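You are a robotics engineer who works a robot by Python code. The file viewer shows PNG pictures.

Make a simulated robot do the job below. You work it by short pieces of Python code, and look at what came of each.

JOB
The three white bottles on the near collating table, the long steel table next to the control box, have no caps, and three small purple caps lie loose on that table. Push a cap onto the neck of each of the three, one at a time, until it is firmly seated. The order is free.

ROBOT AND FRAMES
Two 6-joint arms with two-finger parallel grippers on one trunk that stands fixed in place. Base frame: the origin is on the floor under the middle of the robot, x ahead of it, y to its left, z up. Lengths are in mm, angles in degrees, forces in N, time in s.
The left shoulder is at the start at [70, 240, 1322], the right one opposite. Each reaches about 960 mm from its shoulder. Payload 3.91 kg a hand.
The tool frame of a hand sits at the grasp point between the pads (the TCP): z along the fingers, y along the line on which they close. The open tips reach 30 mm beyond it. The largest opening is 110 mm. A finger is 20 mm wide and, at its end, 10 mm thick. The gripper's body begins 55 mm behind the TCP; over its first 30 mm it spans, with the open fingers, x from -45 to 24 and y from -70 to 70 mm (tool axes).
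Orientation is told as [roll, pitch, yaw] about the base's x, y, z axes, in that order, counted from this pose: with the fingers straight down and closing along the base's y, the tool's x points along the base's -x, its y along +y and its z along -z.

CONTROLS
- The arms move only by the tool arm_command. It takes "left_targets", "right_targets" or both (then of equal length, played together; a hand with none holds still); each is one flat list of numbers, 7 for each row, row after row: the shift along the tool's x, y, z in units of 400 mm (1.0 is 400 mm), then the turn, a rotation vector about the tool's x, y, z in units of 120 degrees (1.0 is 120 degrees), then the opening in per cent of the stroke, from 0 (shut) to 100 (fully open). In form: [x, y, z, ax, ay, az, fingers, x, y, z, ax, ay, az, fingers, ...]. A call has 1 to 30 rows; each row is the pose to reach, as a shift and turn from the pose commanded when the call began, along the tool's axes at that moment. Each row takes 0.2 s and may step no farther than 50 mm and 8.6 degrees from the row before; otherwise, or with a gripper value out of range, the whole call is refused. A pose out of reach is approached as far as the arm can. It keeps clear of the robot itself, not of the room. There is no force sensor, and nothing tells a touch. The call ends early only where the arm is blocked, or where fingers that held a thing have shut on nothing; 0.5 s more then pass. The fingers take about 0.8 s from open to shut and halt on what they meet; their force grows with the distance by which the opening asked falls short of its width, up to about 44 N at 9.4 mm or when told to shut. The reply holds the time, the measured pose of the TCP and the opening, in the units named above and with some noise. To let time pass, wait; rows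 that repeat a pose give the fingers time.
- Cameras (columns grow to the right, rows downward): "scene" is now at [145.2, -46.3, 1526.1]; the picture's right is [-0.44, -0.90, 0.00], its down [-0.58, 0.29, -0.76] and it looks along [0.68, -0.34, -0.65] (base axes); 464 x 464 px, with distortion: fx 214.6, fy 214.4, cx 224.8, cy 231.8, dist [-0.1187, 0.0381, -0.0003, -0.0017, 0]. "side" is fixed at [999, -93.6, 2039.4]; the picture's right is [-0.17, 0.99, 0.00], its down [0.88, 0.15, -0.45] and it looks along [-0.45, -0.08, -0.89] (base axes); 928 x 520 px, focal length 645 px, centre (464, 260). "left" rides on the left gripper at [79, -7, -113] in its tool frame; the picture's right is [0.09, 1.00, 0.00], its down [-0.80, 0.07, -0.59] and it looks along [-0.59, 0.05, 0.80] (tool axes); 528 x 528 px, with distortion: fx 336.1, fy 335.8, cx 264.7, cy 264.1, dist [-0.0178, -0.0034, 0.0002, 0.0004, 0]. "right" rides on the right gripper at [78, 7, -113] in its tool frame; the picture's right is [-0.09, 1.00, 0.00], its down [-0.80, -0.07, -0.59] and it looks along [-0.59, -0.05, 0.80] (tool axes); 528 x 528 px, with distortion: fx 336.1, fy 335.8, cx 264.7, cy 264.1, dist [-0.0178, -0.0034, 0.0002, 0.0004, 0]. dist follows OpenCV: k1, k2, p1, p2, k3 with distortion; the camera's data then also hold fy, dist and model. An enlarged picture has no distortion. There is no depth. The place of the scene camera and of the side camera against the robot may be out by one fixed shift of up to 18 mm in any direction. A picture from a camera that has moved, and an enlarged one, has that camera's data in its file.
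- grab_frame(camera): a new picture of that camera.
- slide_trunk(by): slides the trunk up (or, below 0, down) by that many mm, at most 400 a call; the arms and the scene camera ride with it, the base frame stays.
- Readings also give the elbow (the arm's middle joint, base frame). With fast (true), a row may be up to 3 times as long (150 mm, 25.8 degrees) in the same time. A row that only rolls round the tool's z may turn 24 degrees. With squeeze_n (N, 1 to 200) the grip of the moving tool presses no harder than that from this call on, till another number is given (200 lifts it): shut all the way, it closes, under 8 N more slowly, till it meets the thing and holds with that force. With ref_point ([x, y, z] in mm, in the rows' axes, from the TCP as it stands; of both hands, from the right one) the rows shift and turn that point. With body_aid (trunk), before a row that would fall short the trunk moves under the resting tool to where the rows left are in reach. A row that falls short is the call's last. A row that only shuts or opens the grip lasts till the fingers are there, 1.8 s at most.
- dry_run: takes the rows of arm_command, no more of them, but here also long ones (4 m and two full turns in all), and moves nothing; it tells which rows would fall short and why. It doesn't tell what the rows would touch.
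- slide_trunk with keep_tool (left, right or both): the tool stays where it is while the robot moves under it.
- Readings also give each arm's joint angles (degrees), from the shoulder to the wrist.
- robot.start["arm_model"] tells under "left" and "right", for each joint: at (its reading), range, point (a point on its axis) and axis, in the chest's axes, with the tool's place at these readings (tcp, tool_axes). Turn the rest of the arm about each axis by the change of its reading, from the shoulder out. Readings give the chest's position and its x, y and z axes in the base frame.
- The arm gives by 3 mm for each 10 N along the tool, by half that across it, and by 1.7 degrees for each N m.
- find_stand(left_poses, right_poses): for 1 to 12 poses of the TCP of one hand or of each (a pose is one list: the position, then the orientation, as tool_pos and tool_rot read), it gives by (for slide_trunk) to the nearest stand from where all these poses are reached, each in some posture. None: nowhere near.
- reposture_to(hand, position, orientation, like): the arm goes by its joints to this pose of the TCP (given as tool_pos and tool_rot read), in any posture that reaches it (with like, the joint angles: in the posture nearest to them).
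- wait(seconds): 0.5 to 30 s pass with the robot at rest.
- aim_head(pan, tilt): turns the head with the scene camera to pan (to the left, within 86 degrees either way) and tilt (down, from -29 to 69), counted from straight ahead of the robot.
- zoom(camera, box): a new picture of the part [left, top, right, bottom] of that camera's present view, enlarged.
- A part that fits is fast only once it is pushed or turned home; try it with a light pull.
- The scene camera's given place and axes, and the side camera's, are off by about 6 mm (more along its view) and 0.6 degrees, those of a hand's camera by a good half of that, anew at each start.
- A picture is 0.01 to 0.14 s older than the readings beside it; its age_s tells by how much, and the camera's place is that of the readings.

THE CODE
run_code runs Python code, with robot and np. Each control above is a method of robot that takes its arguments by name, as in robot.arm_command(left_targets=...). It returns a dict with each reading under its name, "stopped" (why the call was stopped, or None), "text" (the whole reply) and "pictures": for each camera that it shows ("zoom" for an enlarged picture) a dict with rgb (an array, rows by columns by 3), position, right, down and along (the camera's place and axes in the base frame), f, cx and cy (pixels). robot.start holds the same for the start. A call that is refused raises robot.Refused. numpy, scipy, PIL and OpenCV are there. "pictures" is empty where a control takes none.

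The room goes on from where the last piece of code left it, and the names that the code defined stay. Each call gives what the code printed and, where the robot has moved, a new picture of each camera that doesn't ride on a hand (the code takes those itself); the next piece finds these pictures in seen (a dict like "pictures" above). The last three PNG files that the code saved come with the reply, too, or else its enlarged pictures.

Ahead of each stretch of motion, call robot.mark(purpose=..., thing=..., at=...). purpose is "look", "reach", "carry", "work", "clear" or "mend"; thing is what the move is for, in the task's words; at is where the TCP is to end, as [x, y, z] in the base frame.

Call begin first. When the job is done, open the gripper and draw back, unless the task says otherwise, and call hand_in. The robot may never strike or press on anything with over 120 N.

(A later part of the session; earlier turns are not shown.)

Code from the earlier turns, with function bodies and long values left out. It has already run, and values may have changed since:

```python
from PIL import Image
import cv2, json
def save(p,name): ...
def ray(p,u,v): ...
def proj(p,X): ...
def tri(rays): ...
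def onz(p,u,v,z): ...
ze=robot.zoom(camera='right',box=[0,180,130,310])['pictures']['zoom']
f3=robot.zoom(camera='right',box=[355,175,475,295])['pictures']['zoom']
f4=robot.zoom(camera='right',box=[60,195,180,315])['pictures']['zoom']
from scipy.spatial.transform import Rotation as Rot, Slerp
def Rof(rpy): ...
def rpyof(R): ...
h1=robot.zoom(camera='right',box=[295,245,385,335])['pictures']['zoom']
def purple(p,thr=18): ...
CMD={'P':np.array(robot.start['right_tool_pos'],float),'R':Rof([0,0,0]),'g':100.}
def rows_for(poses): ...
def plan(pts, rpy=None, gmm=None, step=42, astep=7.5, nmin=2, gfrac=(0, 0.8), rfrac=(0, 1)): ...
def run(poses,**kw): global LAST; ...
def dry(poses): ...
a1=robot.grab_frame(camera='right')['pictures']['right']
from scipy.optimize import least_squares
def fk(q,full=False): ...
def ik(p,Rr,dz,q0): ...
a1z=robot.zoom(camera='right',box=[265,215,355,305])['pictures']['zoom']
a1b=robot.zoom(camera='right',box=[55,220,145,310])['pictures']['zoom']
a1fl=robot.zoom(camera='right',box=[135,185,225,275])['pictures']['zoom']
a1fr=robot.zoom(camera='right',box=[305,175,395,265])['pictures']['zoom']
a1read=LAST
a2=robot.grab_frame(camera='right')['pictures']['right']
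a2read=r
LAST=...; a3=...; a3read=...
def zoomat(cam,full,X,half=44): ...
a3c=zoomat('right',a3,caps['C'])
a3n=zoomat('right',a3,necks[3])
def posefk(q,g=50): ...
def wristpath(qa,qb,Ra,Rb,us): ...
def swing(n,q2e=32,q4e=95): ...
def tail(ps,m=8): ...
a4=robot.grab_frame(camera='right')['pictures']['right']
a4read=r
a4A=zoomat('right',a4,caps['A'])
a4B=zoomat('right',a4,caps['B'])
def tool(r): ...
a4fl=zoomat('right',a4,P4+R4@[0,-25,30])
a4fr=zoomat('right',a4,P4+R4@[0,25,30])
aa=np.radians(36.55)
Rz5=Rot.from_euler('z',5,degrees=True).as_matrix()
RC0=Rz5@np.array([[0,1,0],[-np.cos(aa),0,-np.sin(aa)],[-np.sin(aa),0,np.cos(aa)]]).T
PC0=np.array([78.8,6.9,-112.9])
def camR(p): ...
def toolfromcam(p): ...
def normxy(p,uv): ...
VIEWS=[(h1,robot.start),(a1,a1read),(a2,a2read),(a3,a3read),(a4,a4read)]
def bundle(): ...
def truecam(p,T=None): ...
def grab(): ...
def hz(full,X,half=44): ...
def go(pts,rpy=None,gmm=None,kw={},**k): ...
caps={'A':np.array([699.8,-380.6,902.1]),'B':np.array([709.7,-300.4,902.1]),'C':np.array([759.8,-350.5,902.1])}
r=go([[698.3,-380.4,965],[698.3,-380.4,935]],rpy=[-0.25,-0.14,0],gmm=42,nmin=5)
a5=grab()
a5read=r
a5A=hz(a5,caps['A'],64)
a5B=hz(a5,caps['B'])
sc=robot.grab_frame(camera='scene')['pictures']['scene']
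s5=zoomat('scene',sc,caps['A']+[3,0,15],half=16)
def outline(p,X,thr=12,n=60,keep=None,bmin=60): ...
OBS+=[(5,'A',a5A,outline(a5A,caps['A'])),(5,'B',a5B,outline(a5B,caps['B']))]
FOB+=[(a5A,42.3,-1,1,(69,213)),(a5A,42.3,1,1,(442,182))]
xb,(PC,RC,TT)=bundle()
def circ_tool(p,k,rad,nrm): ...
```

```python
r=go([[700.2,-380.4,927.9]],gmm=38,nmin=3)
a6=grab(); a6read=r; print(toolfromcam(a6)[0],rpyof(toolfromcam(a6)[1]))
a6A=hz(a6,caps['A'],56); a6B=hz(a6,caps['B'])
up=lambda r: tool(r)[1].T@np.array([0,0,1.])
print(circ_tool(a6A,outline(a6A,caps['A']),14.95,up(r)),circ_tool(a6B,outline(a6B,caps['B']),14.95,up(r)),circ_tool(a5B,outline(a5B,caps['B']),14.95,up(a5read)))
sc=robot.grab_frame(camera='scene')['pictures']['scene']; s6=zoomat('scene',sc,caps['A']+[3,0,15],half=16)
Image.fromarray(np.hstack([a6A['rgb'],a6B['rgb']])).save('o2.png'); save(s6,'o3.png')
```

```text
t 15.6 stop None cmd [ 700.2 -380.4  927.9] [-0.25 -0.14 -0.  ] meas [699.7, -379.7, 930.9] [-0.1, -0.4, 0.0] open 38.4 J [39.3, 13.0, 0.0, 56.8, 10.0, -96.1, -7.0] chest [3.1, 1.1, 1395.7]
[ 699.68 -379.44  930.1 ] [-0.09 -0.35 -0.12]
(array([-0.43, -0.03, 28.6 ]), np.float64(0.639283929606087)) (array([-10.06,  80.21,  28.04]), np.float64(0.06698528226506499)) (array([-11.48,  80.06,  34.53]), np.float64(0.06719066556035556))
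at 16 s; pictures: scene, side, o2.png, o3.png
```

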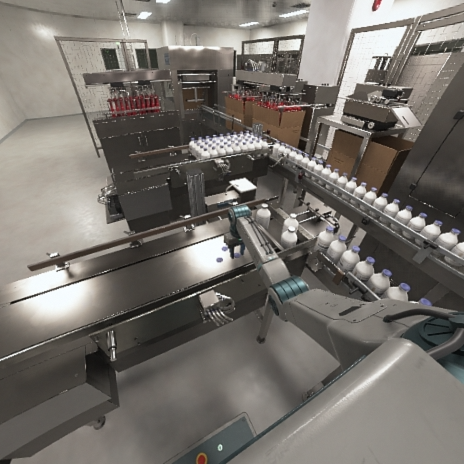

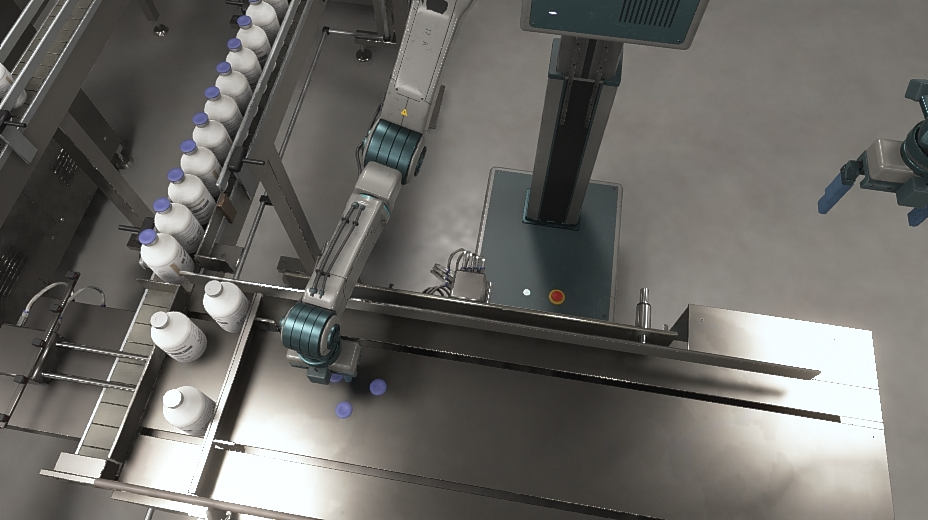

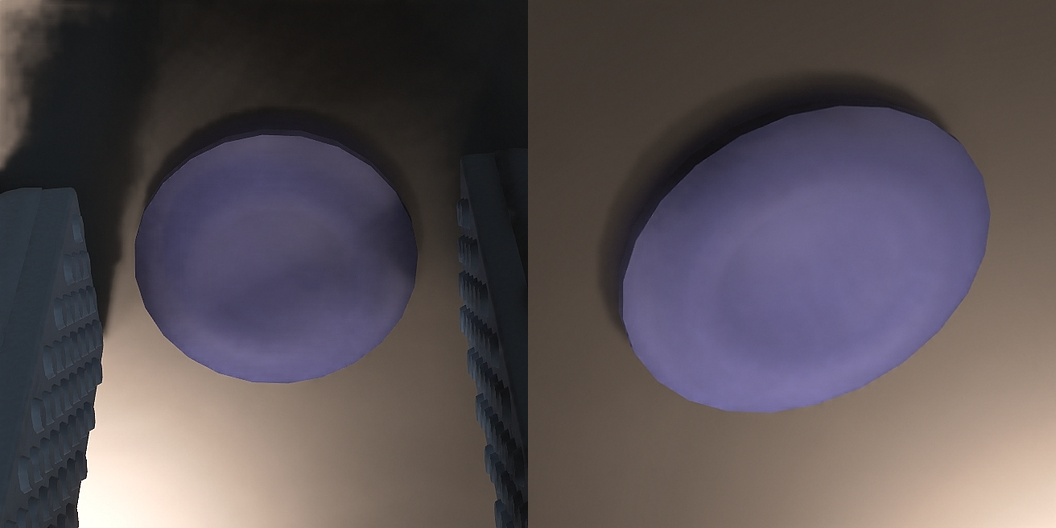

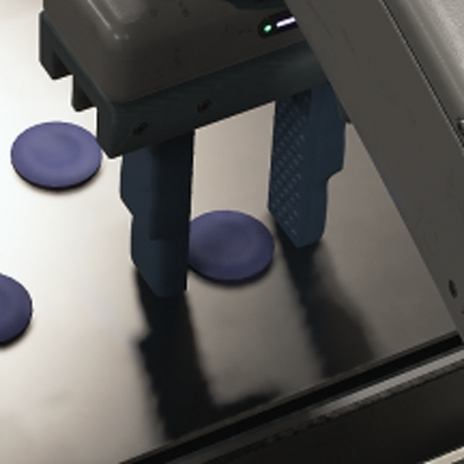

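```python
r=run([(CMD['P'],CMD['R'],0.)],squeeze_n=25)
a7=grab(); a7read=r; a7A=hz(a7,caps['A'],48); save(a7A,'o1.png')
print(circ_tool(a7A,outline(a7A,caps['A']),14.95,up(r)))
```

```text
t 16.9 stop None cmd [ 700.2 -380.4  927.9] [-0.25 -0.14 -0.  ] meas [699.8, -379.6, 930.9] [0.0, 0.0, 0.0] open 28.4 J [39.6, 13.0, 0.0, 56.3, 10.0, -96.3, -7.1] chest [2.9, 1.2, 1395.6]
(array([-0.45,  0.03, 28.49]), np.float64(1.1387999493272762))
at 17 s; pictures: scene, side, o1.png
```

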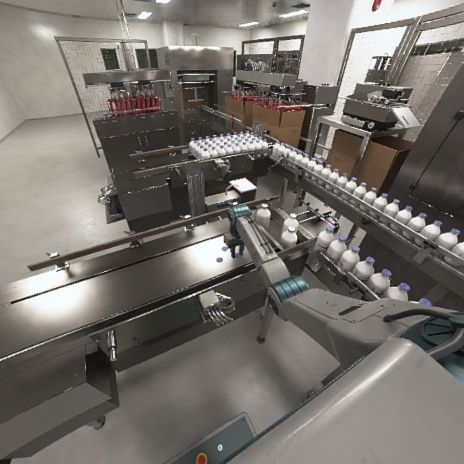

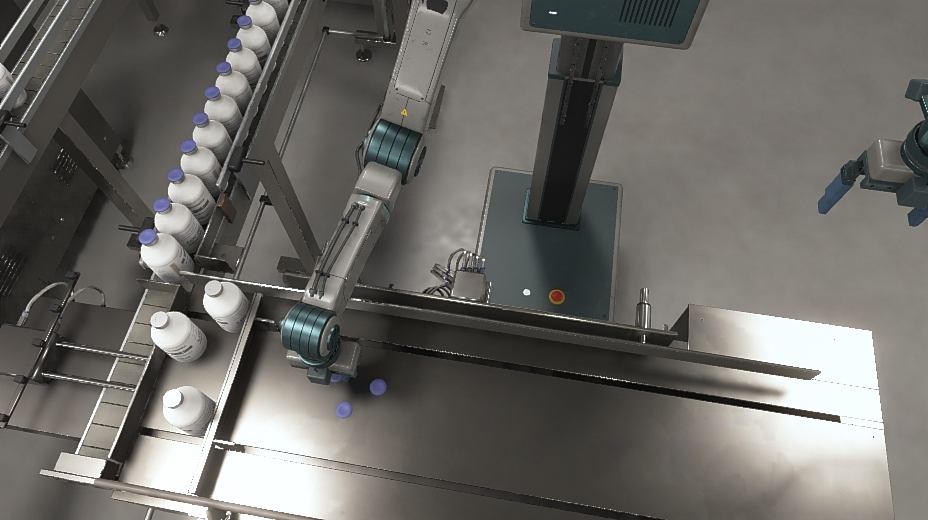

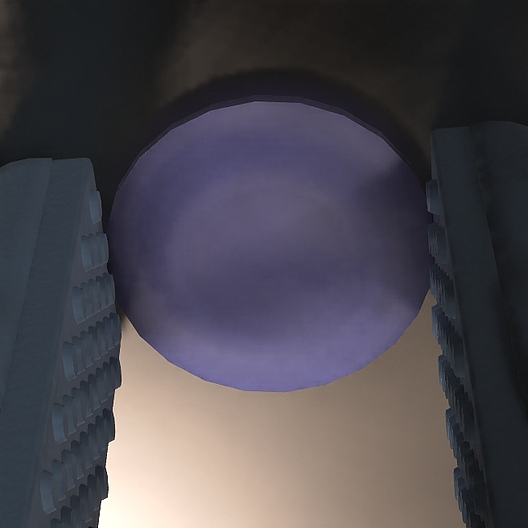

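```python
print(onz(truecam(a1b,TT[1]),232,288,1032.7), onz(truecam(a3n,TT[3]),797-528,277,1032.7))
necks={1:np.array([623.2,-590.8,1032.7]),2:np.array([693.6,-659.2,1032.7]),3:np.array([815,-588.5,1032.7])}
pts=[[700,-380,1040],[690,-440,1095],[640,-584,1086]]
ps=plan(pts,step=36); q=np.array(LAST['right_joint angles'])
for p,Rr,g in ps:
    q,e,el=ik(p,Rr,75,q); print(p,q,el)
robot.mark(purpose='carry',thing='purple cap',at=[623,-591,1063])
r=go(pts,step=36)
b1=grab(); b1read=r; save(b1,'o1.png')
Pt,Rt=tool(r)
b1n=hz(b1,necks[1]); b1c=hz(b1,Pt+Rt@[0,0,28]); 
Image.fromarray(np.hstack([b1n['rgb'],b1c['rgb']])).save('o2.png')
def fixedviews(X,hs=20,hd=30):
    sc=robot.grab_frame(camera='scene')['pictures']['scene']; sd=robot.grab_frame(camera='side')['pictures']['side']
    X=np.array(X)+[3,1,10]; a=zoomat('scene',sc,X,hs); b=zoomat('side',sd,X,hd)
    Image.fromarray(np.hstack([a['rgb'],b['rgb'][28:492,200:728]])).save('o3.png'); return a,b
sb1=fixedviews(necks[1]+[8,0,15])
```

```text
[ 623.76 -592.77 1032.7 ] [ 815.44 -589.96 1032.7 ]
[ 700.18 -380.43  933.62] [ 39.94  12.85   0.    55.51   9.66 -96.02  -7.29] [ 342.99 -330.62 1104.35]
[ 700.   -381.23  950.78] [ 40.17  13.17   0.    57.79   9.93 -98.52  -7.08] [ 343.81 -332.85 1105.82]
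[ 699.15 -385.32  979.07] [  40.77   13.95    0.     61.07   10.56 -102.42   -6.9 ] [ 346.02 -338.31 1109.74]
[ 696.75 -396.17 1011.5 ] [  41.73   15.47    0.     64.2    11.77 -106.58   -7.01] [ 348.97 -348.8  1116.46]
[ 692.21 -414.84 1039.82] [  42.69   17.76    0.     66.4    13.58 -109.88   -7.53] [ 350.43 -364.52 1124.59]
[ 685.36 -440.64 1061.26] [  43.36   20.76    0.     67.62   15.92 -112.02   -8.45] [ 348.73 -384.74 1133.01]
[ 676.72 -470.74 1075.19] [  43.63   24.14    0.     67.94   18.54 -112.97   -9.69] [ 343.59 -407.11 1141.03]
[ 666.95 -502.69 1083.02] [  43.58   27.62    0.     67.5    21.18 -112.95  -11.19] [ 335.85 -429.5  1148.65]
[ 656.5  -535.22 1086.46] [  43.32   31.02    0.     66.4    23.68 -112.21  -12.96] [ 326.55 -450.74 1156.16]
[ 647.43 -562.36 1086.88] [  43.05   33.74    0.     65.04   25.6  -111.16  -14.64] [ 318.27 -467.14 1162.52]
[ 641.87 -578.6  1086.31] [  42.88   35.29    0.     64.02   26.65 -110.38  -15.74] [ 313.28 -476.32 1166.43]
[ 640. -584. 1086.] [  42.83   35.8     0.     63.65   26.99 -110.1   -16.13] [ 311.64 -479.27 1167.75]
t 20.3 stop None cmd [ 640. -584. 1086.] [-0.25 -0.14 -0.  ] meas [640.2, -585.2, 1084.9] [0.0, 0.0, 0.0] open 28.5 J [42.7, 36.2, 0.0, 64.5, 27.6, -110.7, -15.8] chest [3.7, -0.3, 1395.2]
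at 20 s; pictures: scene, side, o1.png, o2.png, o3.png
```

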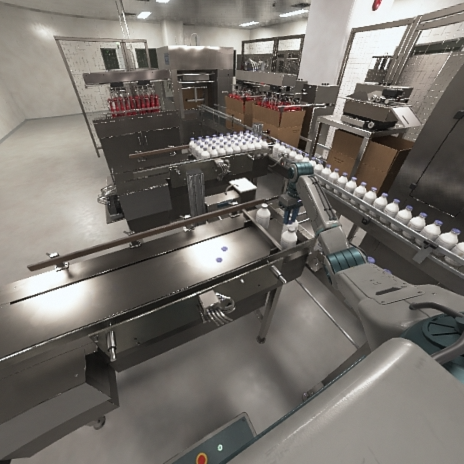

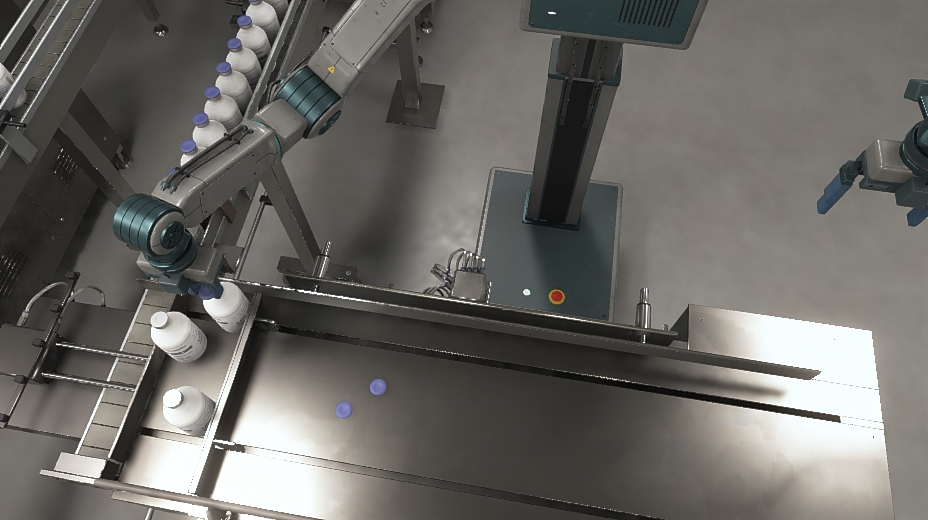

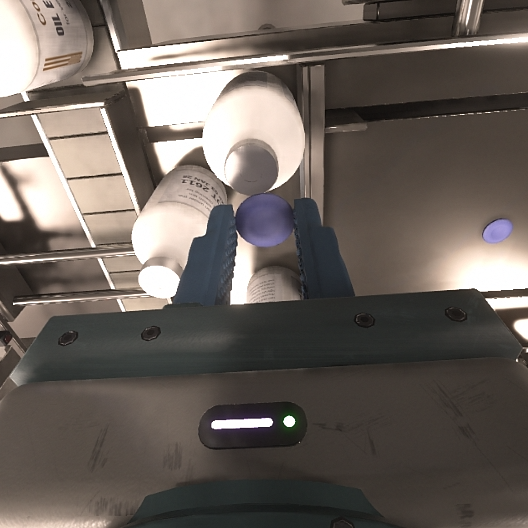

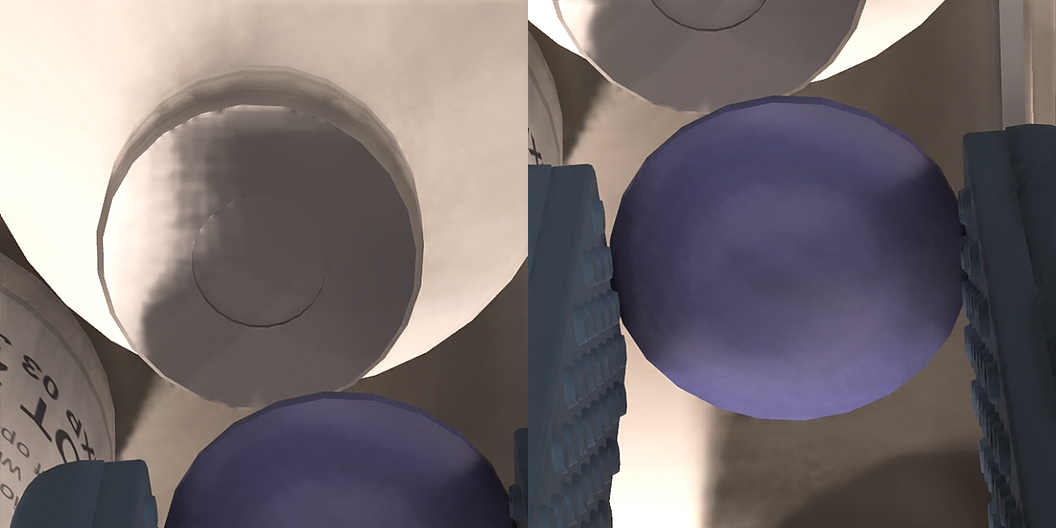

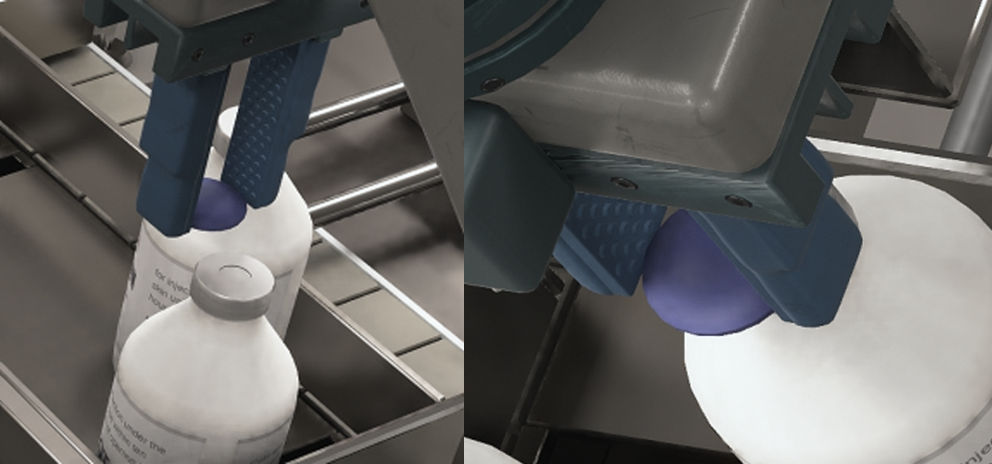

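```python
b1n2=hz(b1,necks[2])
from scipy.ndimage import map_coordinates
def edgepts(p,X,rad,nrm=(0,0,1),win=1.0,angs=None,sign=0,chan=None):
    im=cv2.GaussianBlur(p['rgb'].astype(np.float32),(0,0),0.8)
    nrm=np.array(nrm,float); e1=np.cross([0,1,0],nrm);e1/=np.linalg.norm(e1);e2=np.cross(nrm,e1)
    out=[];st=[]
    for a in np.radians(np.arange(0,360,5) if angs is None else angs):
        rr=rad+np.linspace(-win,win,61); uv=proj(p,X+rr[:,None]*(np.cos(a)*e1+np.sin(a)*e2))
        if (uv<2).any() or (uv[:,0]>im.shape[1]-3).any() or (uv[:,1]>im.shape[0]-3).any(): continue
        v=np.stack([map_coordinates(im[...,k],[uv[:,1],uv[:,0]],order=1) for k in range(3)],1)
        v=cv2.GaussianBlur(v,(1,0),0.01,sigmaY=1.5)
        g=np.gradient(v,axis=0)
        g=np.linalg.norm(g,axis=1) if sign==0 else sign*(g.mean(1) if chan is None else g@chan)
        i=np.argmax(g[2:-2])+2; out.append(uv[i]); st.append(g[i])
    return np.array(out)
def overlay(p,ks=(),circs=(),s=1):
    im=cv2.resize(p['rgb'],None,fx=s,fy=s).copy()
    for X,rad in circs:
        a=np.radians(np.arange(0,360,6))
        for u,v in proj(p,X+rad*np.c_[np.cos(a),np.sin(a),0*a]): cv2.circle(im,(int(round((u+.5)*s-.5)),int(round((v+.5)*s-.5))),1,(0,255,0),-1)
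    for k in ks:
        for u,v in k: cv2.circle(im,(int(round((u+.5)*s-.5)),int(round((v+.5)*s-.5))),1,(255,0,0),-1)
    return im
def toolest(p,r):
    P1,R1=toolfromcam(p);P2,R2=tool(r); return (P1+P2)/2,Rot.from_matrix([R1,R2]).mean().as_matrix()
Tb1=toolest(b1,b1read)
V=[(1,truecam(a1b,TT[1]),(232,288)),(1,truecam(b1n,Tb1),(260,256)),(3,truecam(a3n,TT[3]),(269,277))]
print(tri([ray(V[0][1],*V[0][2]),ray(V[1][1],*V[1][2])]))
m=(b1n2['rgb'].min(2)>246).astype(np.uint8); n_,l_,st_,c_=cv2.connectedComponentsWithStats(m); i_=np.argmin(np.linalg.norm(c_[1:]-264,axis=1)+1e4*(st_[1:,4]<2000))+1
V.append((2,truecam(b1n2,Tb1),tuple(c_[i_])))
ims=[];KS=[]
for (k,p,uv),sg,w in zip(V,(-1,0,-1,-1),(1.2,0.35,1.2,1.2)):
    X=onz(p,*uv,1032.7); K=edgepts(p,X,14.2,win=w,sign=sg); KS.append(K); ims.append(overlay(p,[K]))
    Q=np.array([onz(p,*x,1032.7) for x in K]); s=least_squares(lambda x:np.linalg.norm(Q[:,:2]-x[:2],axis=1)-x[2],[*X[:2],14],loss='soft_l1',f_scale=.1); print(k,s.x,s.fun.std())
Image.fromarray(np.vstack([np.hstack(ims[:2]),np.hstack(ims[2:])])).save('o1.png')
pc=truecam(b1c,Tb1); Xc=Tb1[0]+Tb1[1]@[-.4,0,28.2]; K=edgepts(pc,Xc,14.95,win=.5); print(circ_tool(b1c,K,14.95,Tb1[1].T@[0,0,1]),Tb1[0],rpyof(Tb1[1]))
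Image.fromarray(overlay(pc,[K])).save('o2.png')
```

```text
(array([ 621.38, -590.58, 1035.85]), [np.float64(0.1501048624501121), np.float64(0.15010486244987983)])
1 [ 624.24 -592.95   13.92] 0.050117069983005386
1 [ 622.39 -590.83   14.43] 0.17149375005871553
3 [ 816.18 -590.41   13.96] 0.41766667136063873
2 [ 698.27 -657.5    14.41] 0.7353818572577846
(array([ 0.05,  0.09, 27.52]), np.float64(0.17097101186887187)) [ 639.94 -585.37 1085.65] [ 0.01  0.07 -0.11]
at 20 s; pictures: o1.png, o2.png
```

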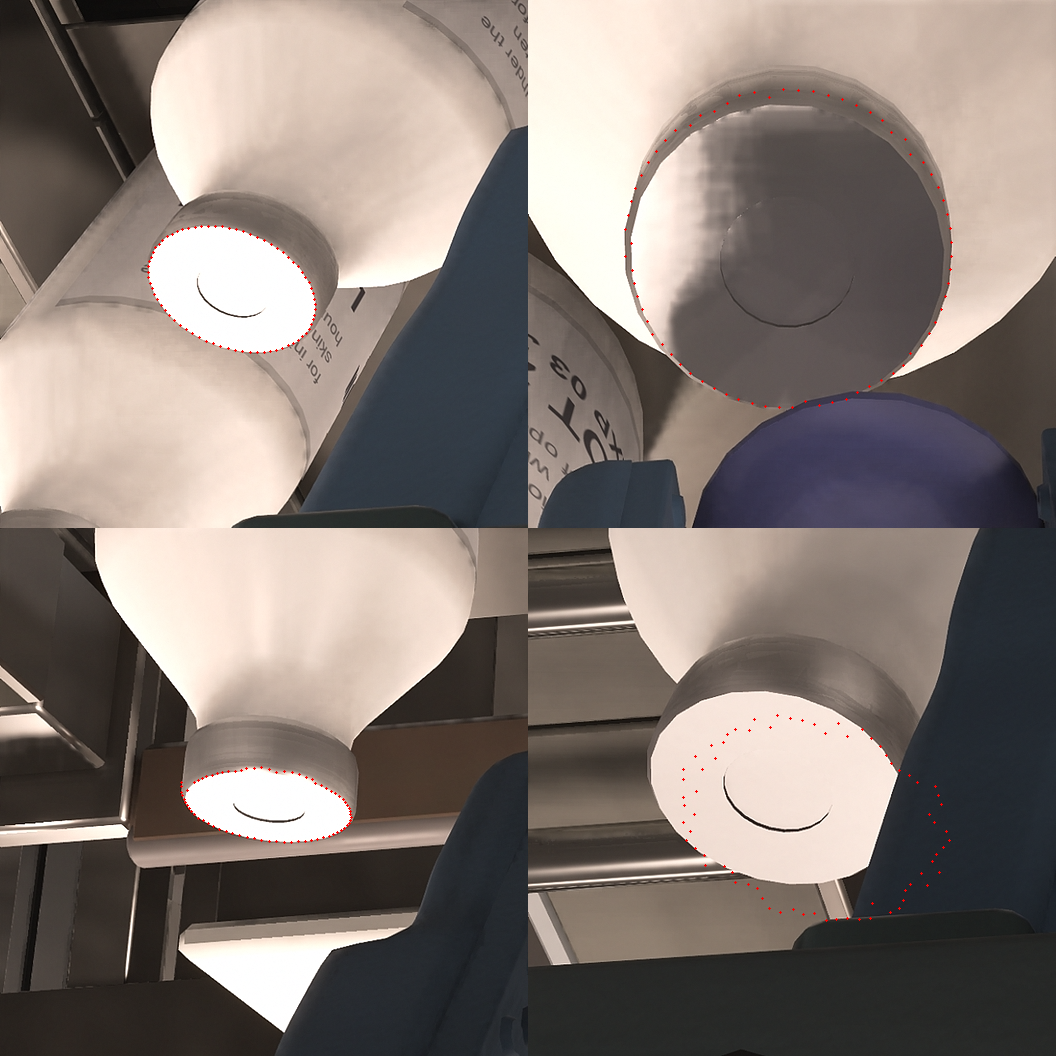

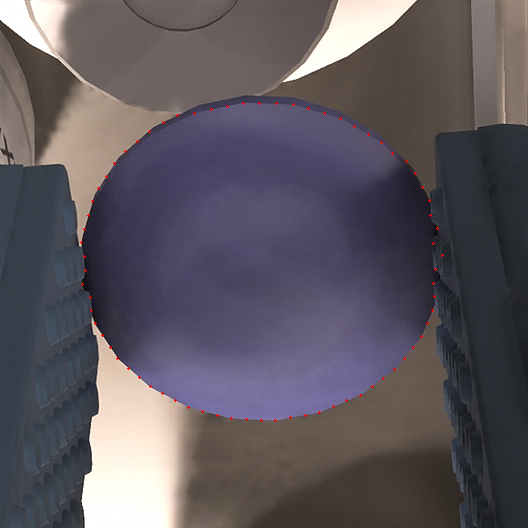

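```python
def fitcirc(p,uv,z,rad,wins=(0.8,0.4,0.3),sign=0,angs=None):
    X=onz(p,*uv,z)
    for w in wins:
        K=edgepts(p,X,rad,win=w,sign=sign,angs=angs); Q=np.array([onz(p,*x,z) for x in K])
        s=least_squares(lambda x:np.linalg.norm(Q[:,:2]-x[:2],axis=1)-x[2],[*X[:2],rad],loss='cauchy',f_scale=.08); X=np.r_[s.x[:2],z]; rad=s.x[2]
    return X,rad,K[np.abs(s.fun)<0.2]
F=[fitcirc(V[0][1],(232,288),1034,13.8,sign=-1),fitcirc(V[1][1],(260,261),1034,13.85,wins=(.25,.2,.2)),fitcirc(V[2][1],(269,277),1034,13.8,sign=-1),fitcirc(V[3][1],(250,262),1034,13.8,sign=-1,wins=(1.2,.5,.3),angs=np.r_[-250:20:4])]
for f in F: print(f[0],f[1],len(f[2]))
ims=[overlay(v[1],[f[2]]) for v,f in zip(V,F)]
Image.fromarray(np.vstack([np.hstack(ims[:2]),np.hstack(ims[2:])])).save('o1.png')
def joint(views,x0):
    def f(x): return np.concatenate([np.linalg.norm(np.array([onz(p,*u,x[2]) for u in K])[:,:2]-x[:2],axis=1)-x[3] for p,K in views])
    s=least_squares(f,x0); return s.x,s.fun.std()
print(joint([(V[0][1],F[0][2]),(V[1][1],F[1][2])],[623,-591,1034,13.8]))
# scene camera: neck relative to held cap
ps_=sb1[0]; o,d=ray(ps_,212.5,204); Xc=Tb1[0]+Tb1[1]@[-.2,0,27.9]; sh=Xc-(o+d*((Xc-o)@d)); o2,d2=ray(ps_,235,277)
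print(sh,tri([(o2+sh,d2),(V[1][1]['position'],(F[1][0]-V[1][1]['position'])/np.linalg.norm(F[1][0]-V[1][1]['position']))]))
```

```text
[ 623.33 -592.02 1034.  ] 13.857019705199317 71
[ 622.55 -590.95 1034.  ] 13.749276961589073 72
[ 813.92 -589.16 1034.  ] 13.768501534904242 62
[ 692.27 -659.68 1034.  ] 13.752244576100082 67
(array([ 621.95, -590.77, 1035.82,   13.69]), np.float64(0.11930739730692207))
[-3.86  3.32 -6.94] (array([ 624.35, -590.57, 1032.19]), [np.float64(1.1847448680666737), np.float64(1.184744868066721)])
at 20 s; pictures: o1.png
```

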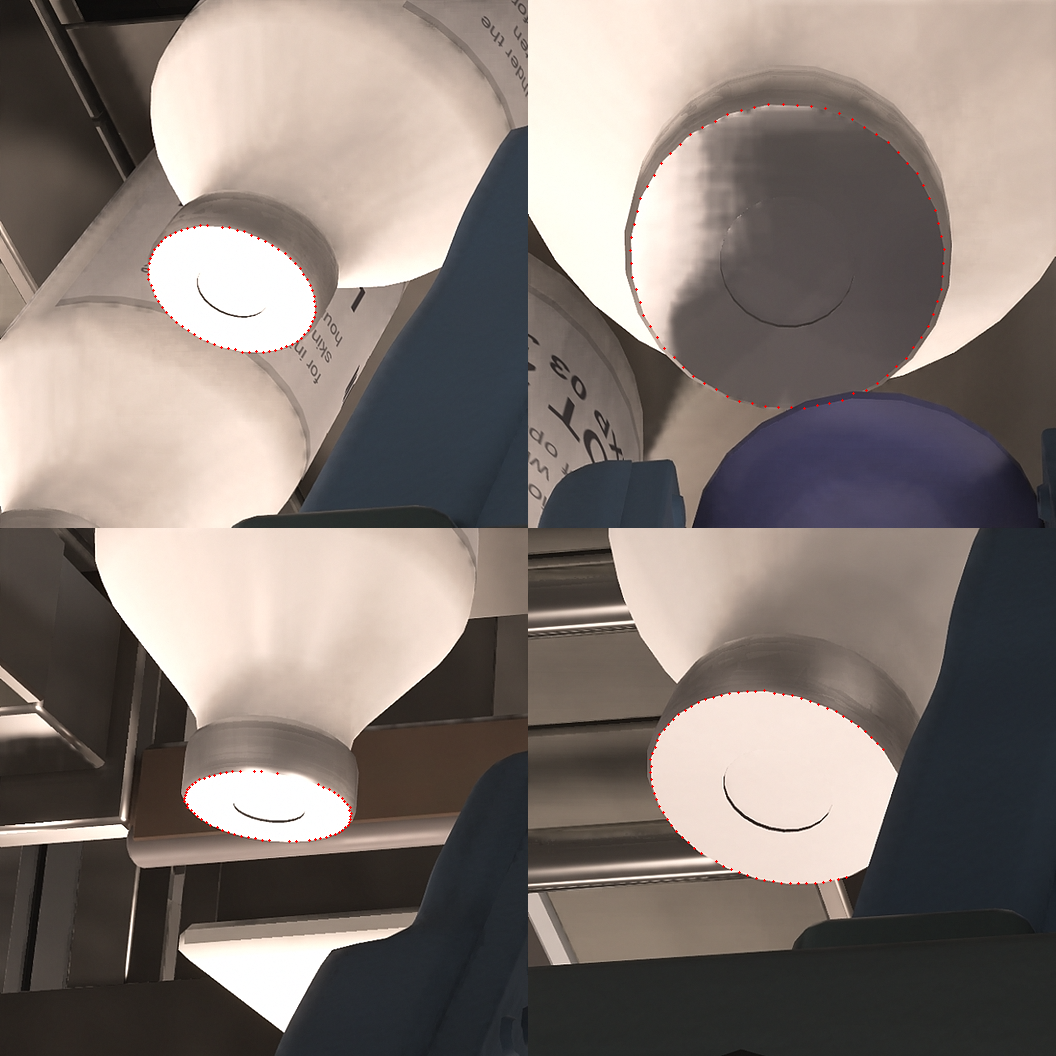

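```python
necks={1:np.array([622.7,-590.9,1033.7]),2:np.array([692.5,-659.7,1033.7]),3:np.array([814.4,-589.3,1033.7])}
r=go([[624,-589.4,1080],[622.7,-589.7,1068]],nmin=4)
b2=grab(); b2read=r; Tb2=toolest(b2,r); print(Tb2[0],rpyof(Tb2[1]))
b2n=hz(b2,necks[1]); b2w=hz(b2,necks[1]-[0,0,25],80); b2n2=hz(b2,necks[2])
Image.fromarray(np.hstack([overlay(truecam(b2n,Tb2),circs=[(necks[1],13.75)]),b2w['rgb']])).save('o2.png')
sb2=fixedviews(necks[1]+[0,0,0],hs=14)
```

```text
t 21.4 stop None cmd [ 622.7 -589.7 1068. ] [-0.25 -0.14 -0.  ] meas [622.3, -589.7, 1068.9] [0.0, 0.0, 0.0] open 28.5 J [38.8, 37.8, 0.0, 67.1, 30.4, -109.5, -14.6] chest [3.6, -0.3, 1395.2]
[ 622.91 -590.18 1068.22] [-0.11  0.07 -0.08]
at 21 s; pictures: scene, side, o2.png, o3.png
```

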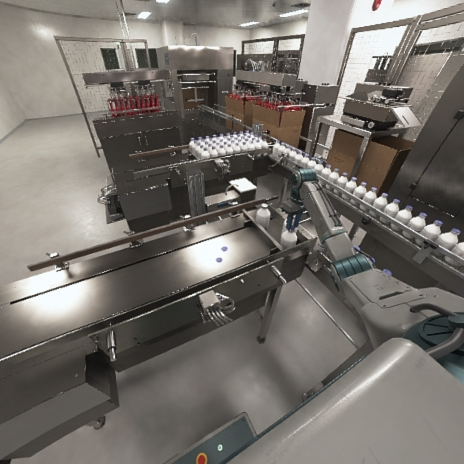

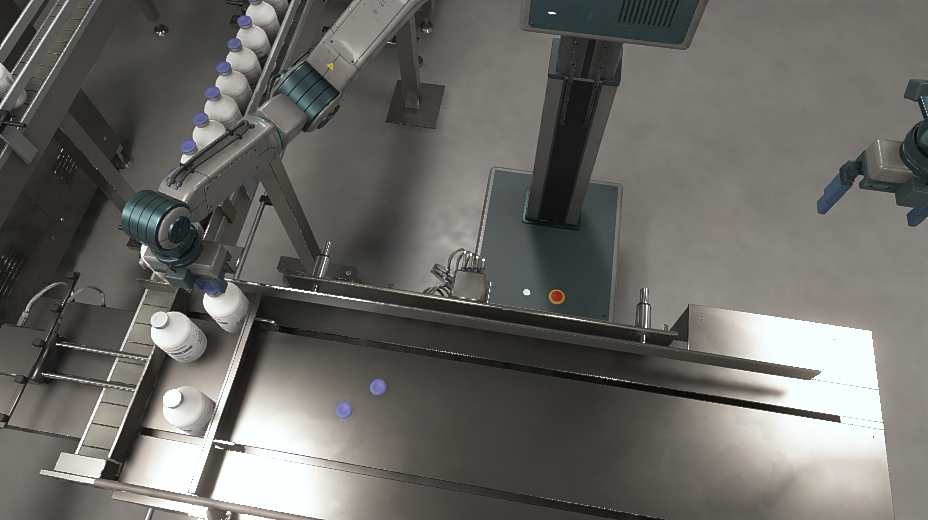

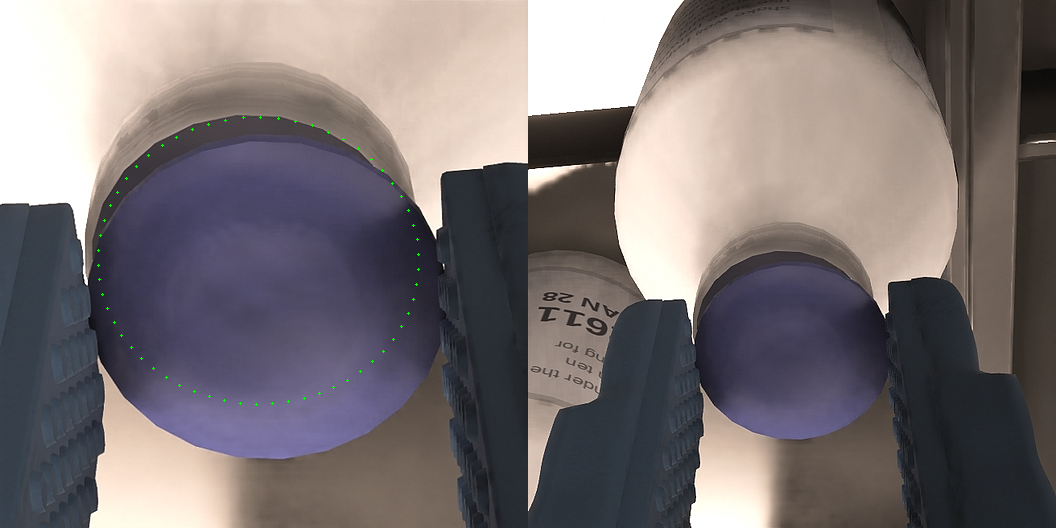

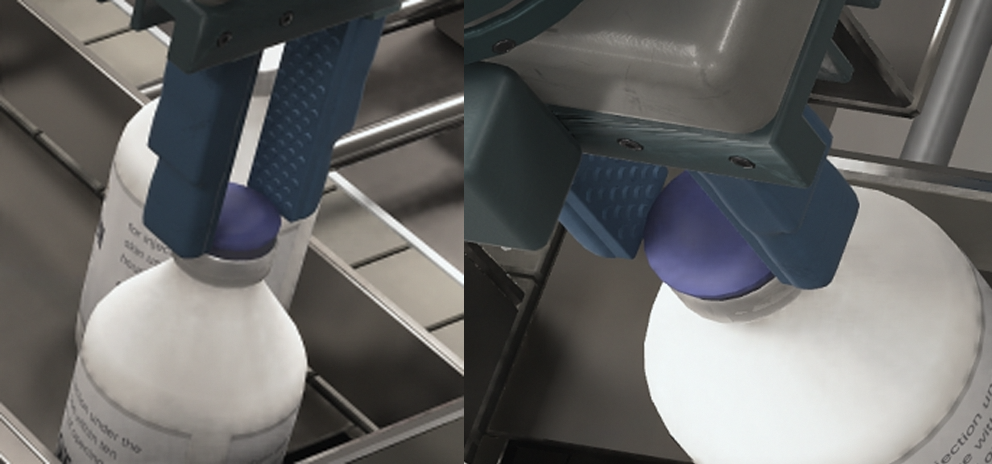

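```python
def look(n,tag=''):
    g=grab(); T=toolest(g,LAST); print(tag,'tool',T[0],rpyof(T[1]))
    a=robot.zoom(camera='right',box=[221,170,309,258])['pictures']['zoom']; w=robot.zoom(camera='right',box=[185,115,345,275])['pictures']['zoom']
    Image.fromarray(np.hstack([a['rgb'],w['rgb']])).save('o2.png'); f=fixedviews(n,hs=14)
    return dict(full=g,T=T,z=a,w=w,scene=f[0],side=f[1],read=LAST)
r=go([[622.5,-590.5,1066],[622.5,-590.5,1062]],nmin=3)
L1=look(necks[1])
```

```text
t 22.3 stop None cmd [ 622.5 -590.5 1062. ] [-0.25 -0.14 -0.  ] meas [622.0, -589.9, 1063.6] [0.0, 0.0, 0.0] open 28.5 J [38.5, 37.8, 0.0, 66.7, 30.4, -108.8, -14.8] chest [3.2, 0.2, 1395.3]
 tool [ 621.93 -589.89 1064.25] [-0.02  0.   -0.11]
at 22 s; pictures: scene, side, o2.png, o3.png
```

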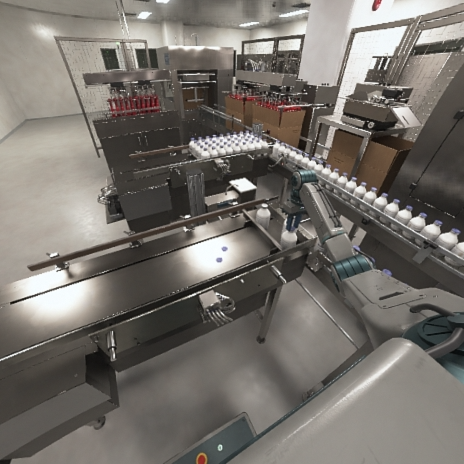

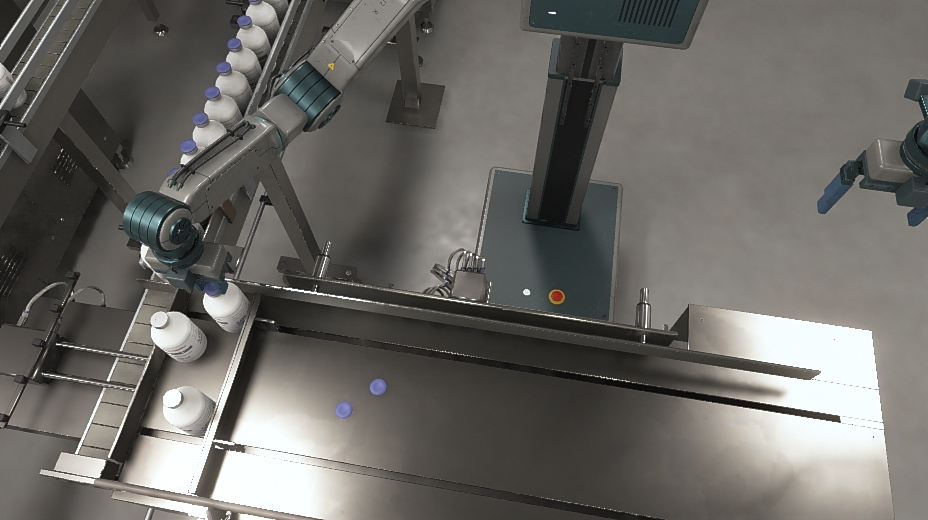

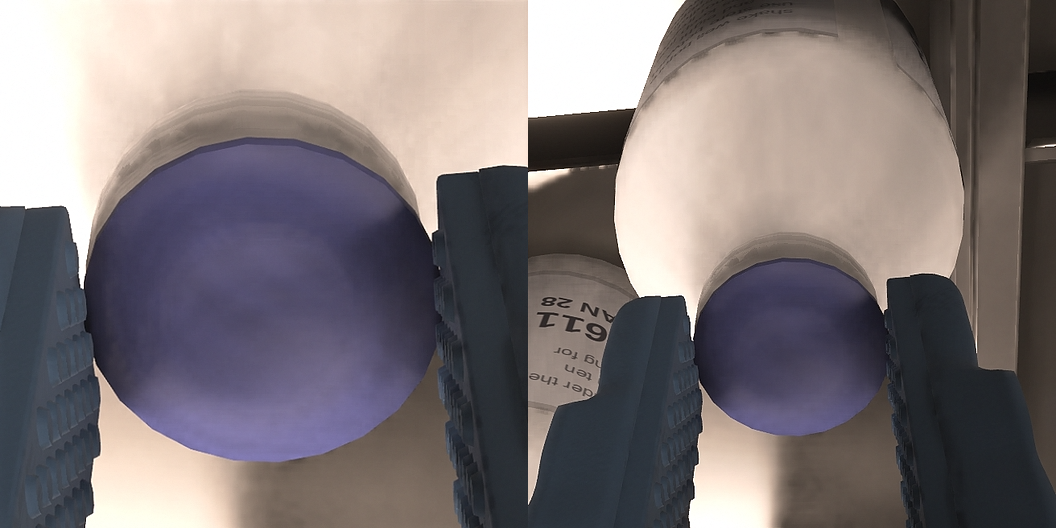

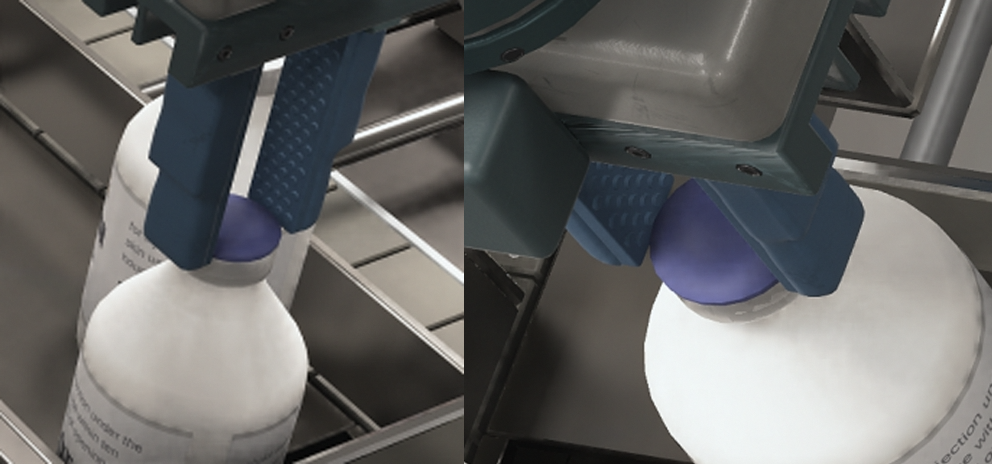

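```python
robot.mark(purpose='work',thing='purple cap on the bottle neck',at=[622.5,-590.7,1063])
r=go([[622.9,-591,1053]],nmin=4)
L2=look(necks[1])
```

```text
t 23.3 stop None cmd [ 622.9 -591.  1053. ] [-0.25 -0.14 -0.  ] meas [621.8, -589.6, 1063.5] [-0.3, -0.2, -0.1] open 28.7 J [38.6, 37.6, 0.0, 66.0, 30.1, -108.2, -15.2] chest [2.1, 2.6, 1396.1]
 tool [ 621.71 -590.59 1064.02] [-0.3  -0.21 -0.12]
at 23 s; pictures: scene, side, o2.png, o3.png
```

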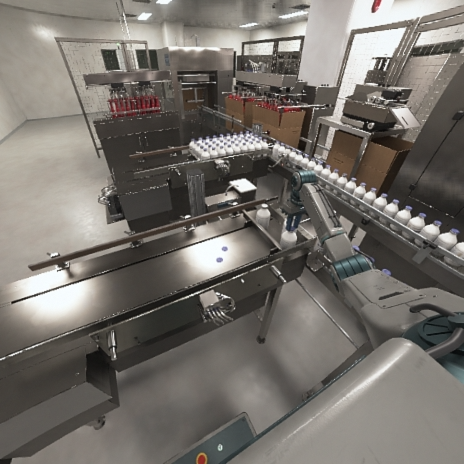

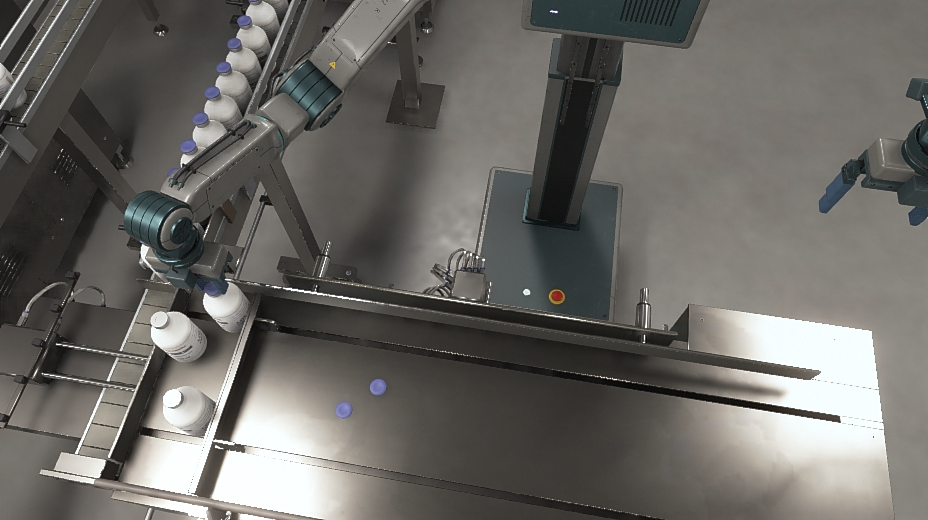

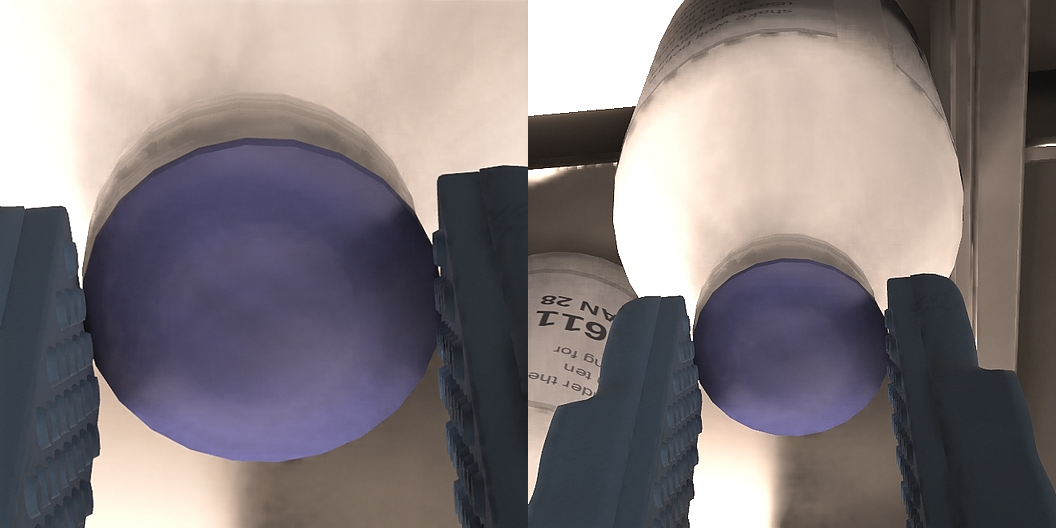

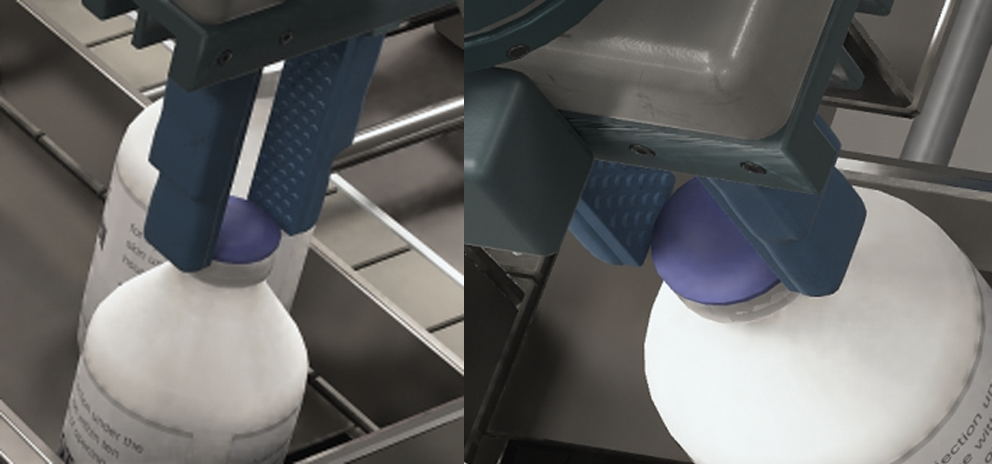

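```python
robot.mark(purpose='work',thing='purple cap on the bottle neck',at=[622.3,-590.3,1068])
r=go([[622.3,-590.0,1068.5]],nmin=4)
L3=look(necks[1])
```

```text
t 24.8 stop None cmd [ 622.3 -590.  1068.5] [-0.25 -0.14 -0.  ] meas [622.0, -590.6, 1069.0] [-0.1, 0.0, -0.2] open 28.5 J [38.7, 37.9, 0.0, 67.1, 30.6, -109.5, -14.6] chest [4.3, -1.1, 1395.7]
 tool [ 622.7  -590.39 1069.05] [-0.13  0.04 -0.21]
at 25 s; pictures: scene, side, o2.png, o3.png
```

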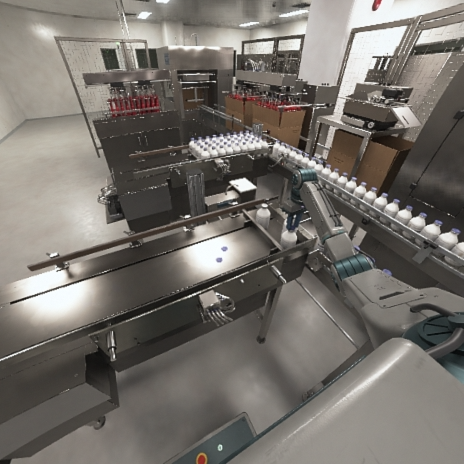

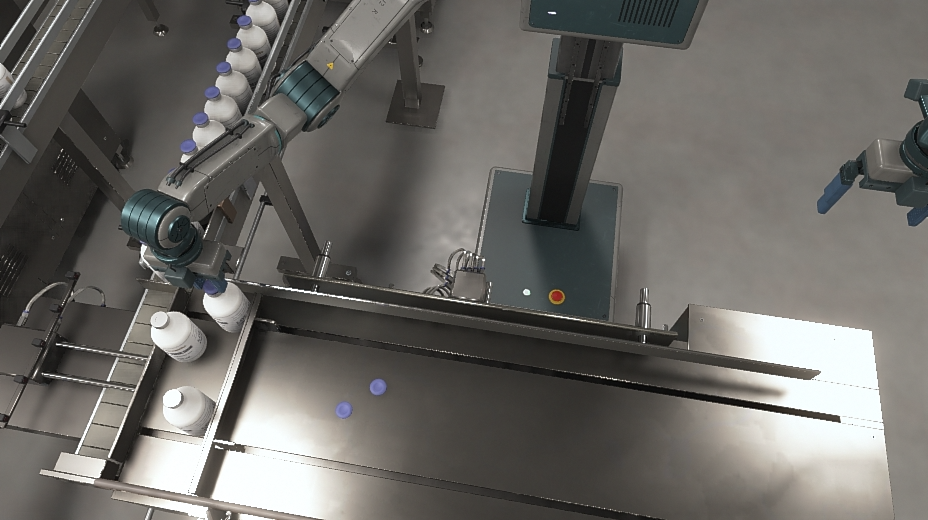

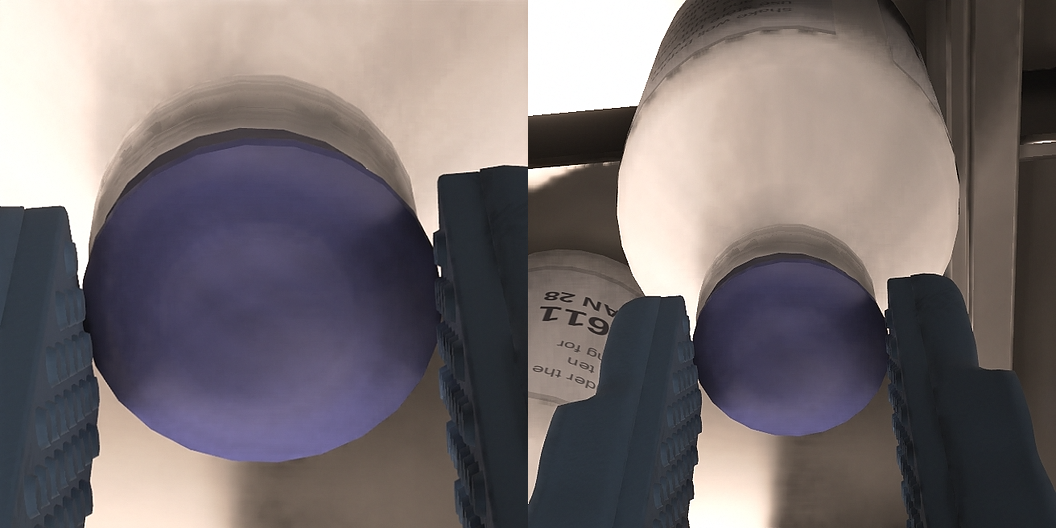

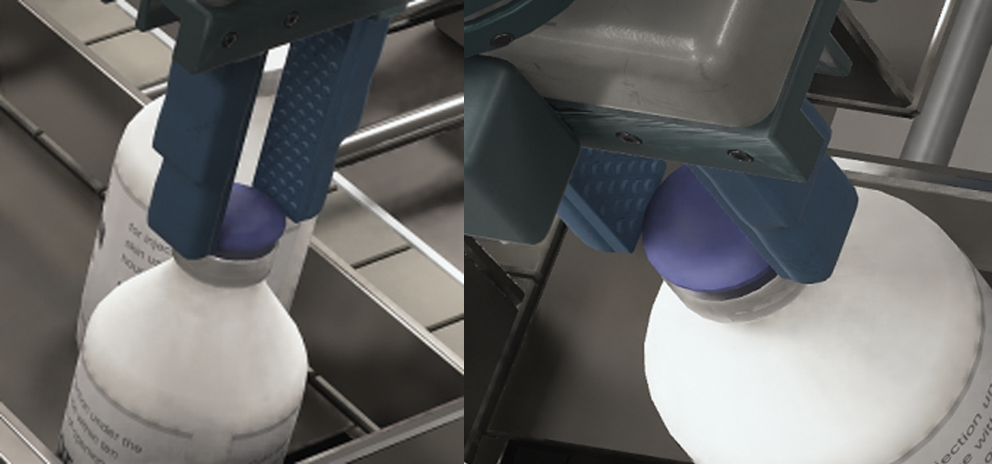

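```python
# bare collar geometry from the low view of bottle 3
p3=V[2][1]; X3=F[2][0]
im1=overlay(p3,circs=[(X3-[0,0,d],14.35) for d in (0.6,10)],s=1)
p1=V[0][1]; X1=F[0][0]
im2=overlay(p1,circs=[(X1-[0,0,d],14.35) for d in (0.6,10)],s=1)
pe=truecam(ze,TT[0]); Ke=outline(pe,onz(pe,120,272,1036)); Xt,e=circ_tool(ze,Ke,14.95,TT[0][1].T@[0,0,1]); Xe=TT[0][0]+TT[0][1]@Xt; print(Xe,e)
im3=overlay(pe,circs=[(Xe,14.95)]+[(Xe-[0,0,d],14.35) for d in (12,)])
pl=truecam(L2['z'],L2['T']); Xl=L2['T'][0]+L2['T'][1]@[-.1,0.05,27.9]
im4=overlay(pl,circs=[(Xl,14.95)]+[(Xl-[0,0,d],14.35) for d in (12,)])
cr=lambda im,u,v: cv2.resize(im[v-132:v+132,u-132:u+132],(528,528))
Image.fromarray(np.vstack([np.hstack([cr(im1,269,255),cr(im2,240,270)]),np.hstack([cr(im3,132,264),im4])])).save('o1.png')
```

```text
[ 286.85 -422.62 1368.66] 4.196949785435642e-15
at 25 s; pictures: o1.png
```

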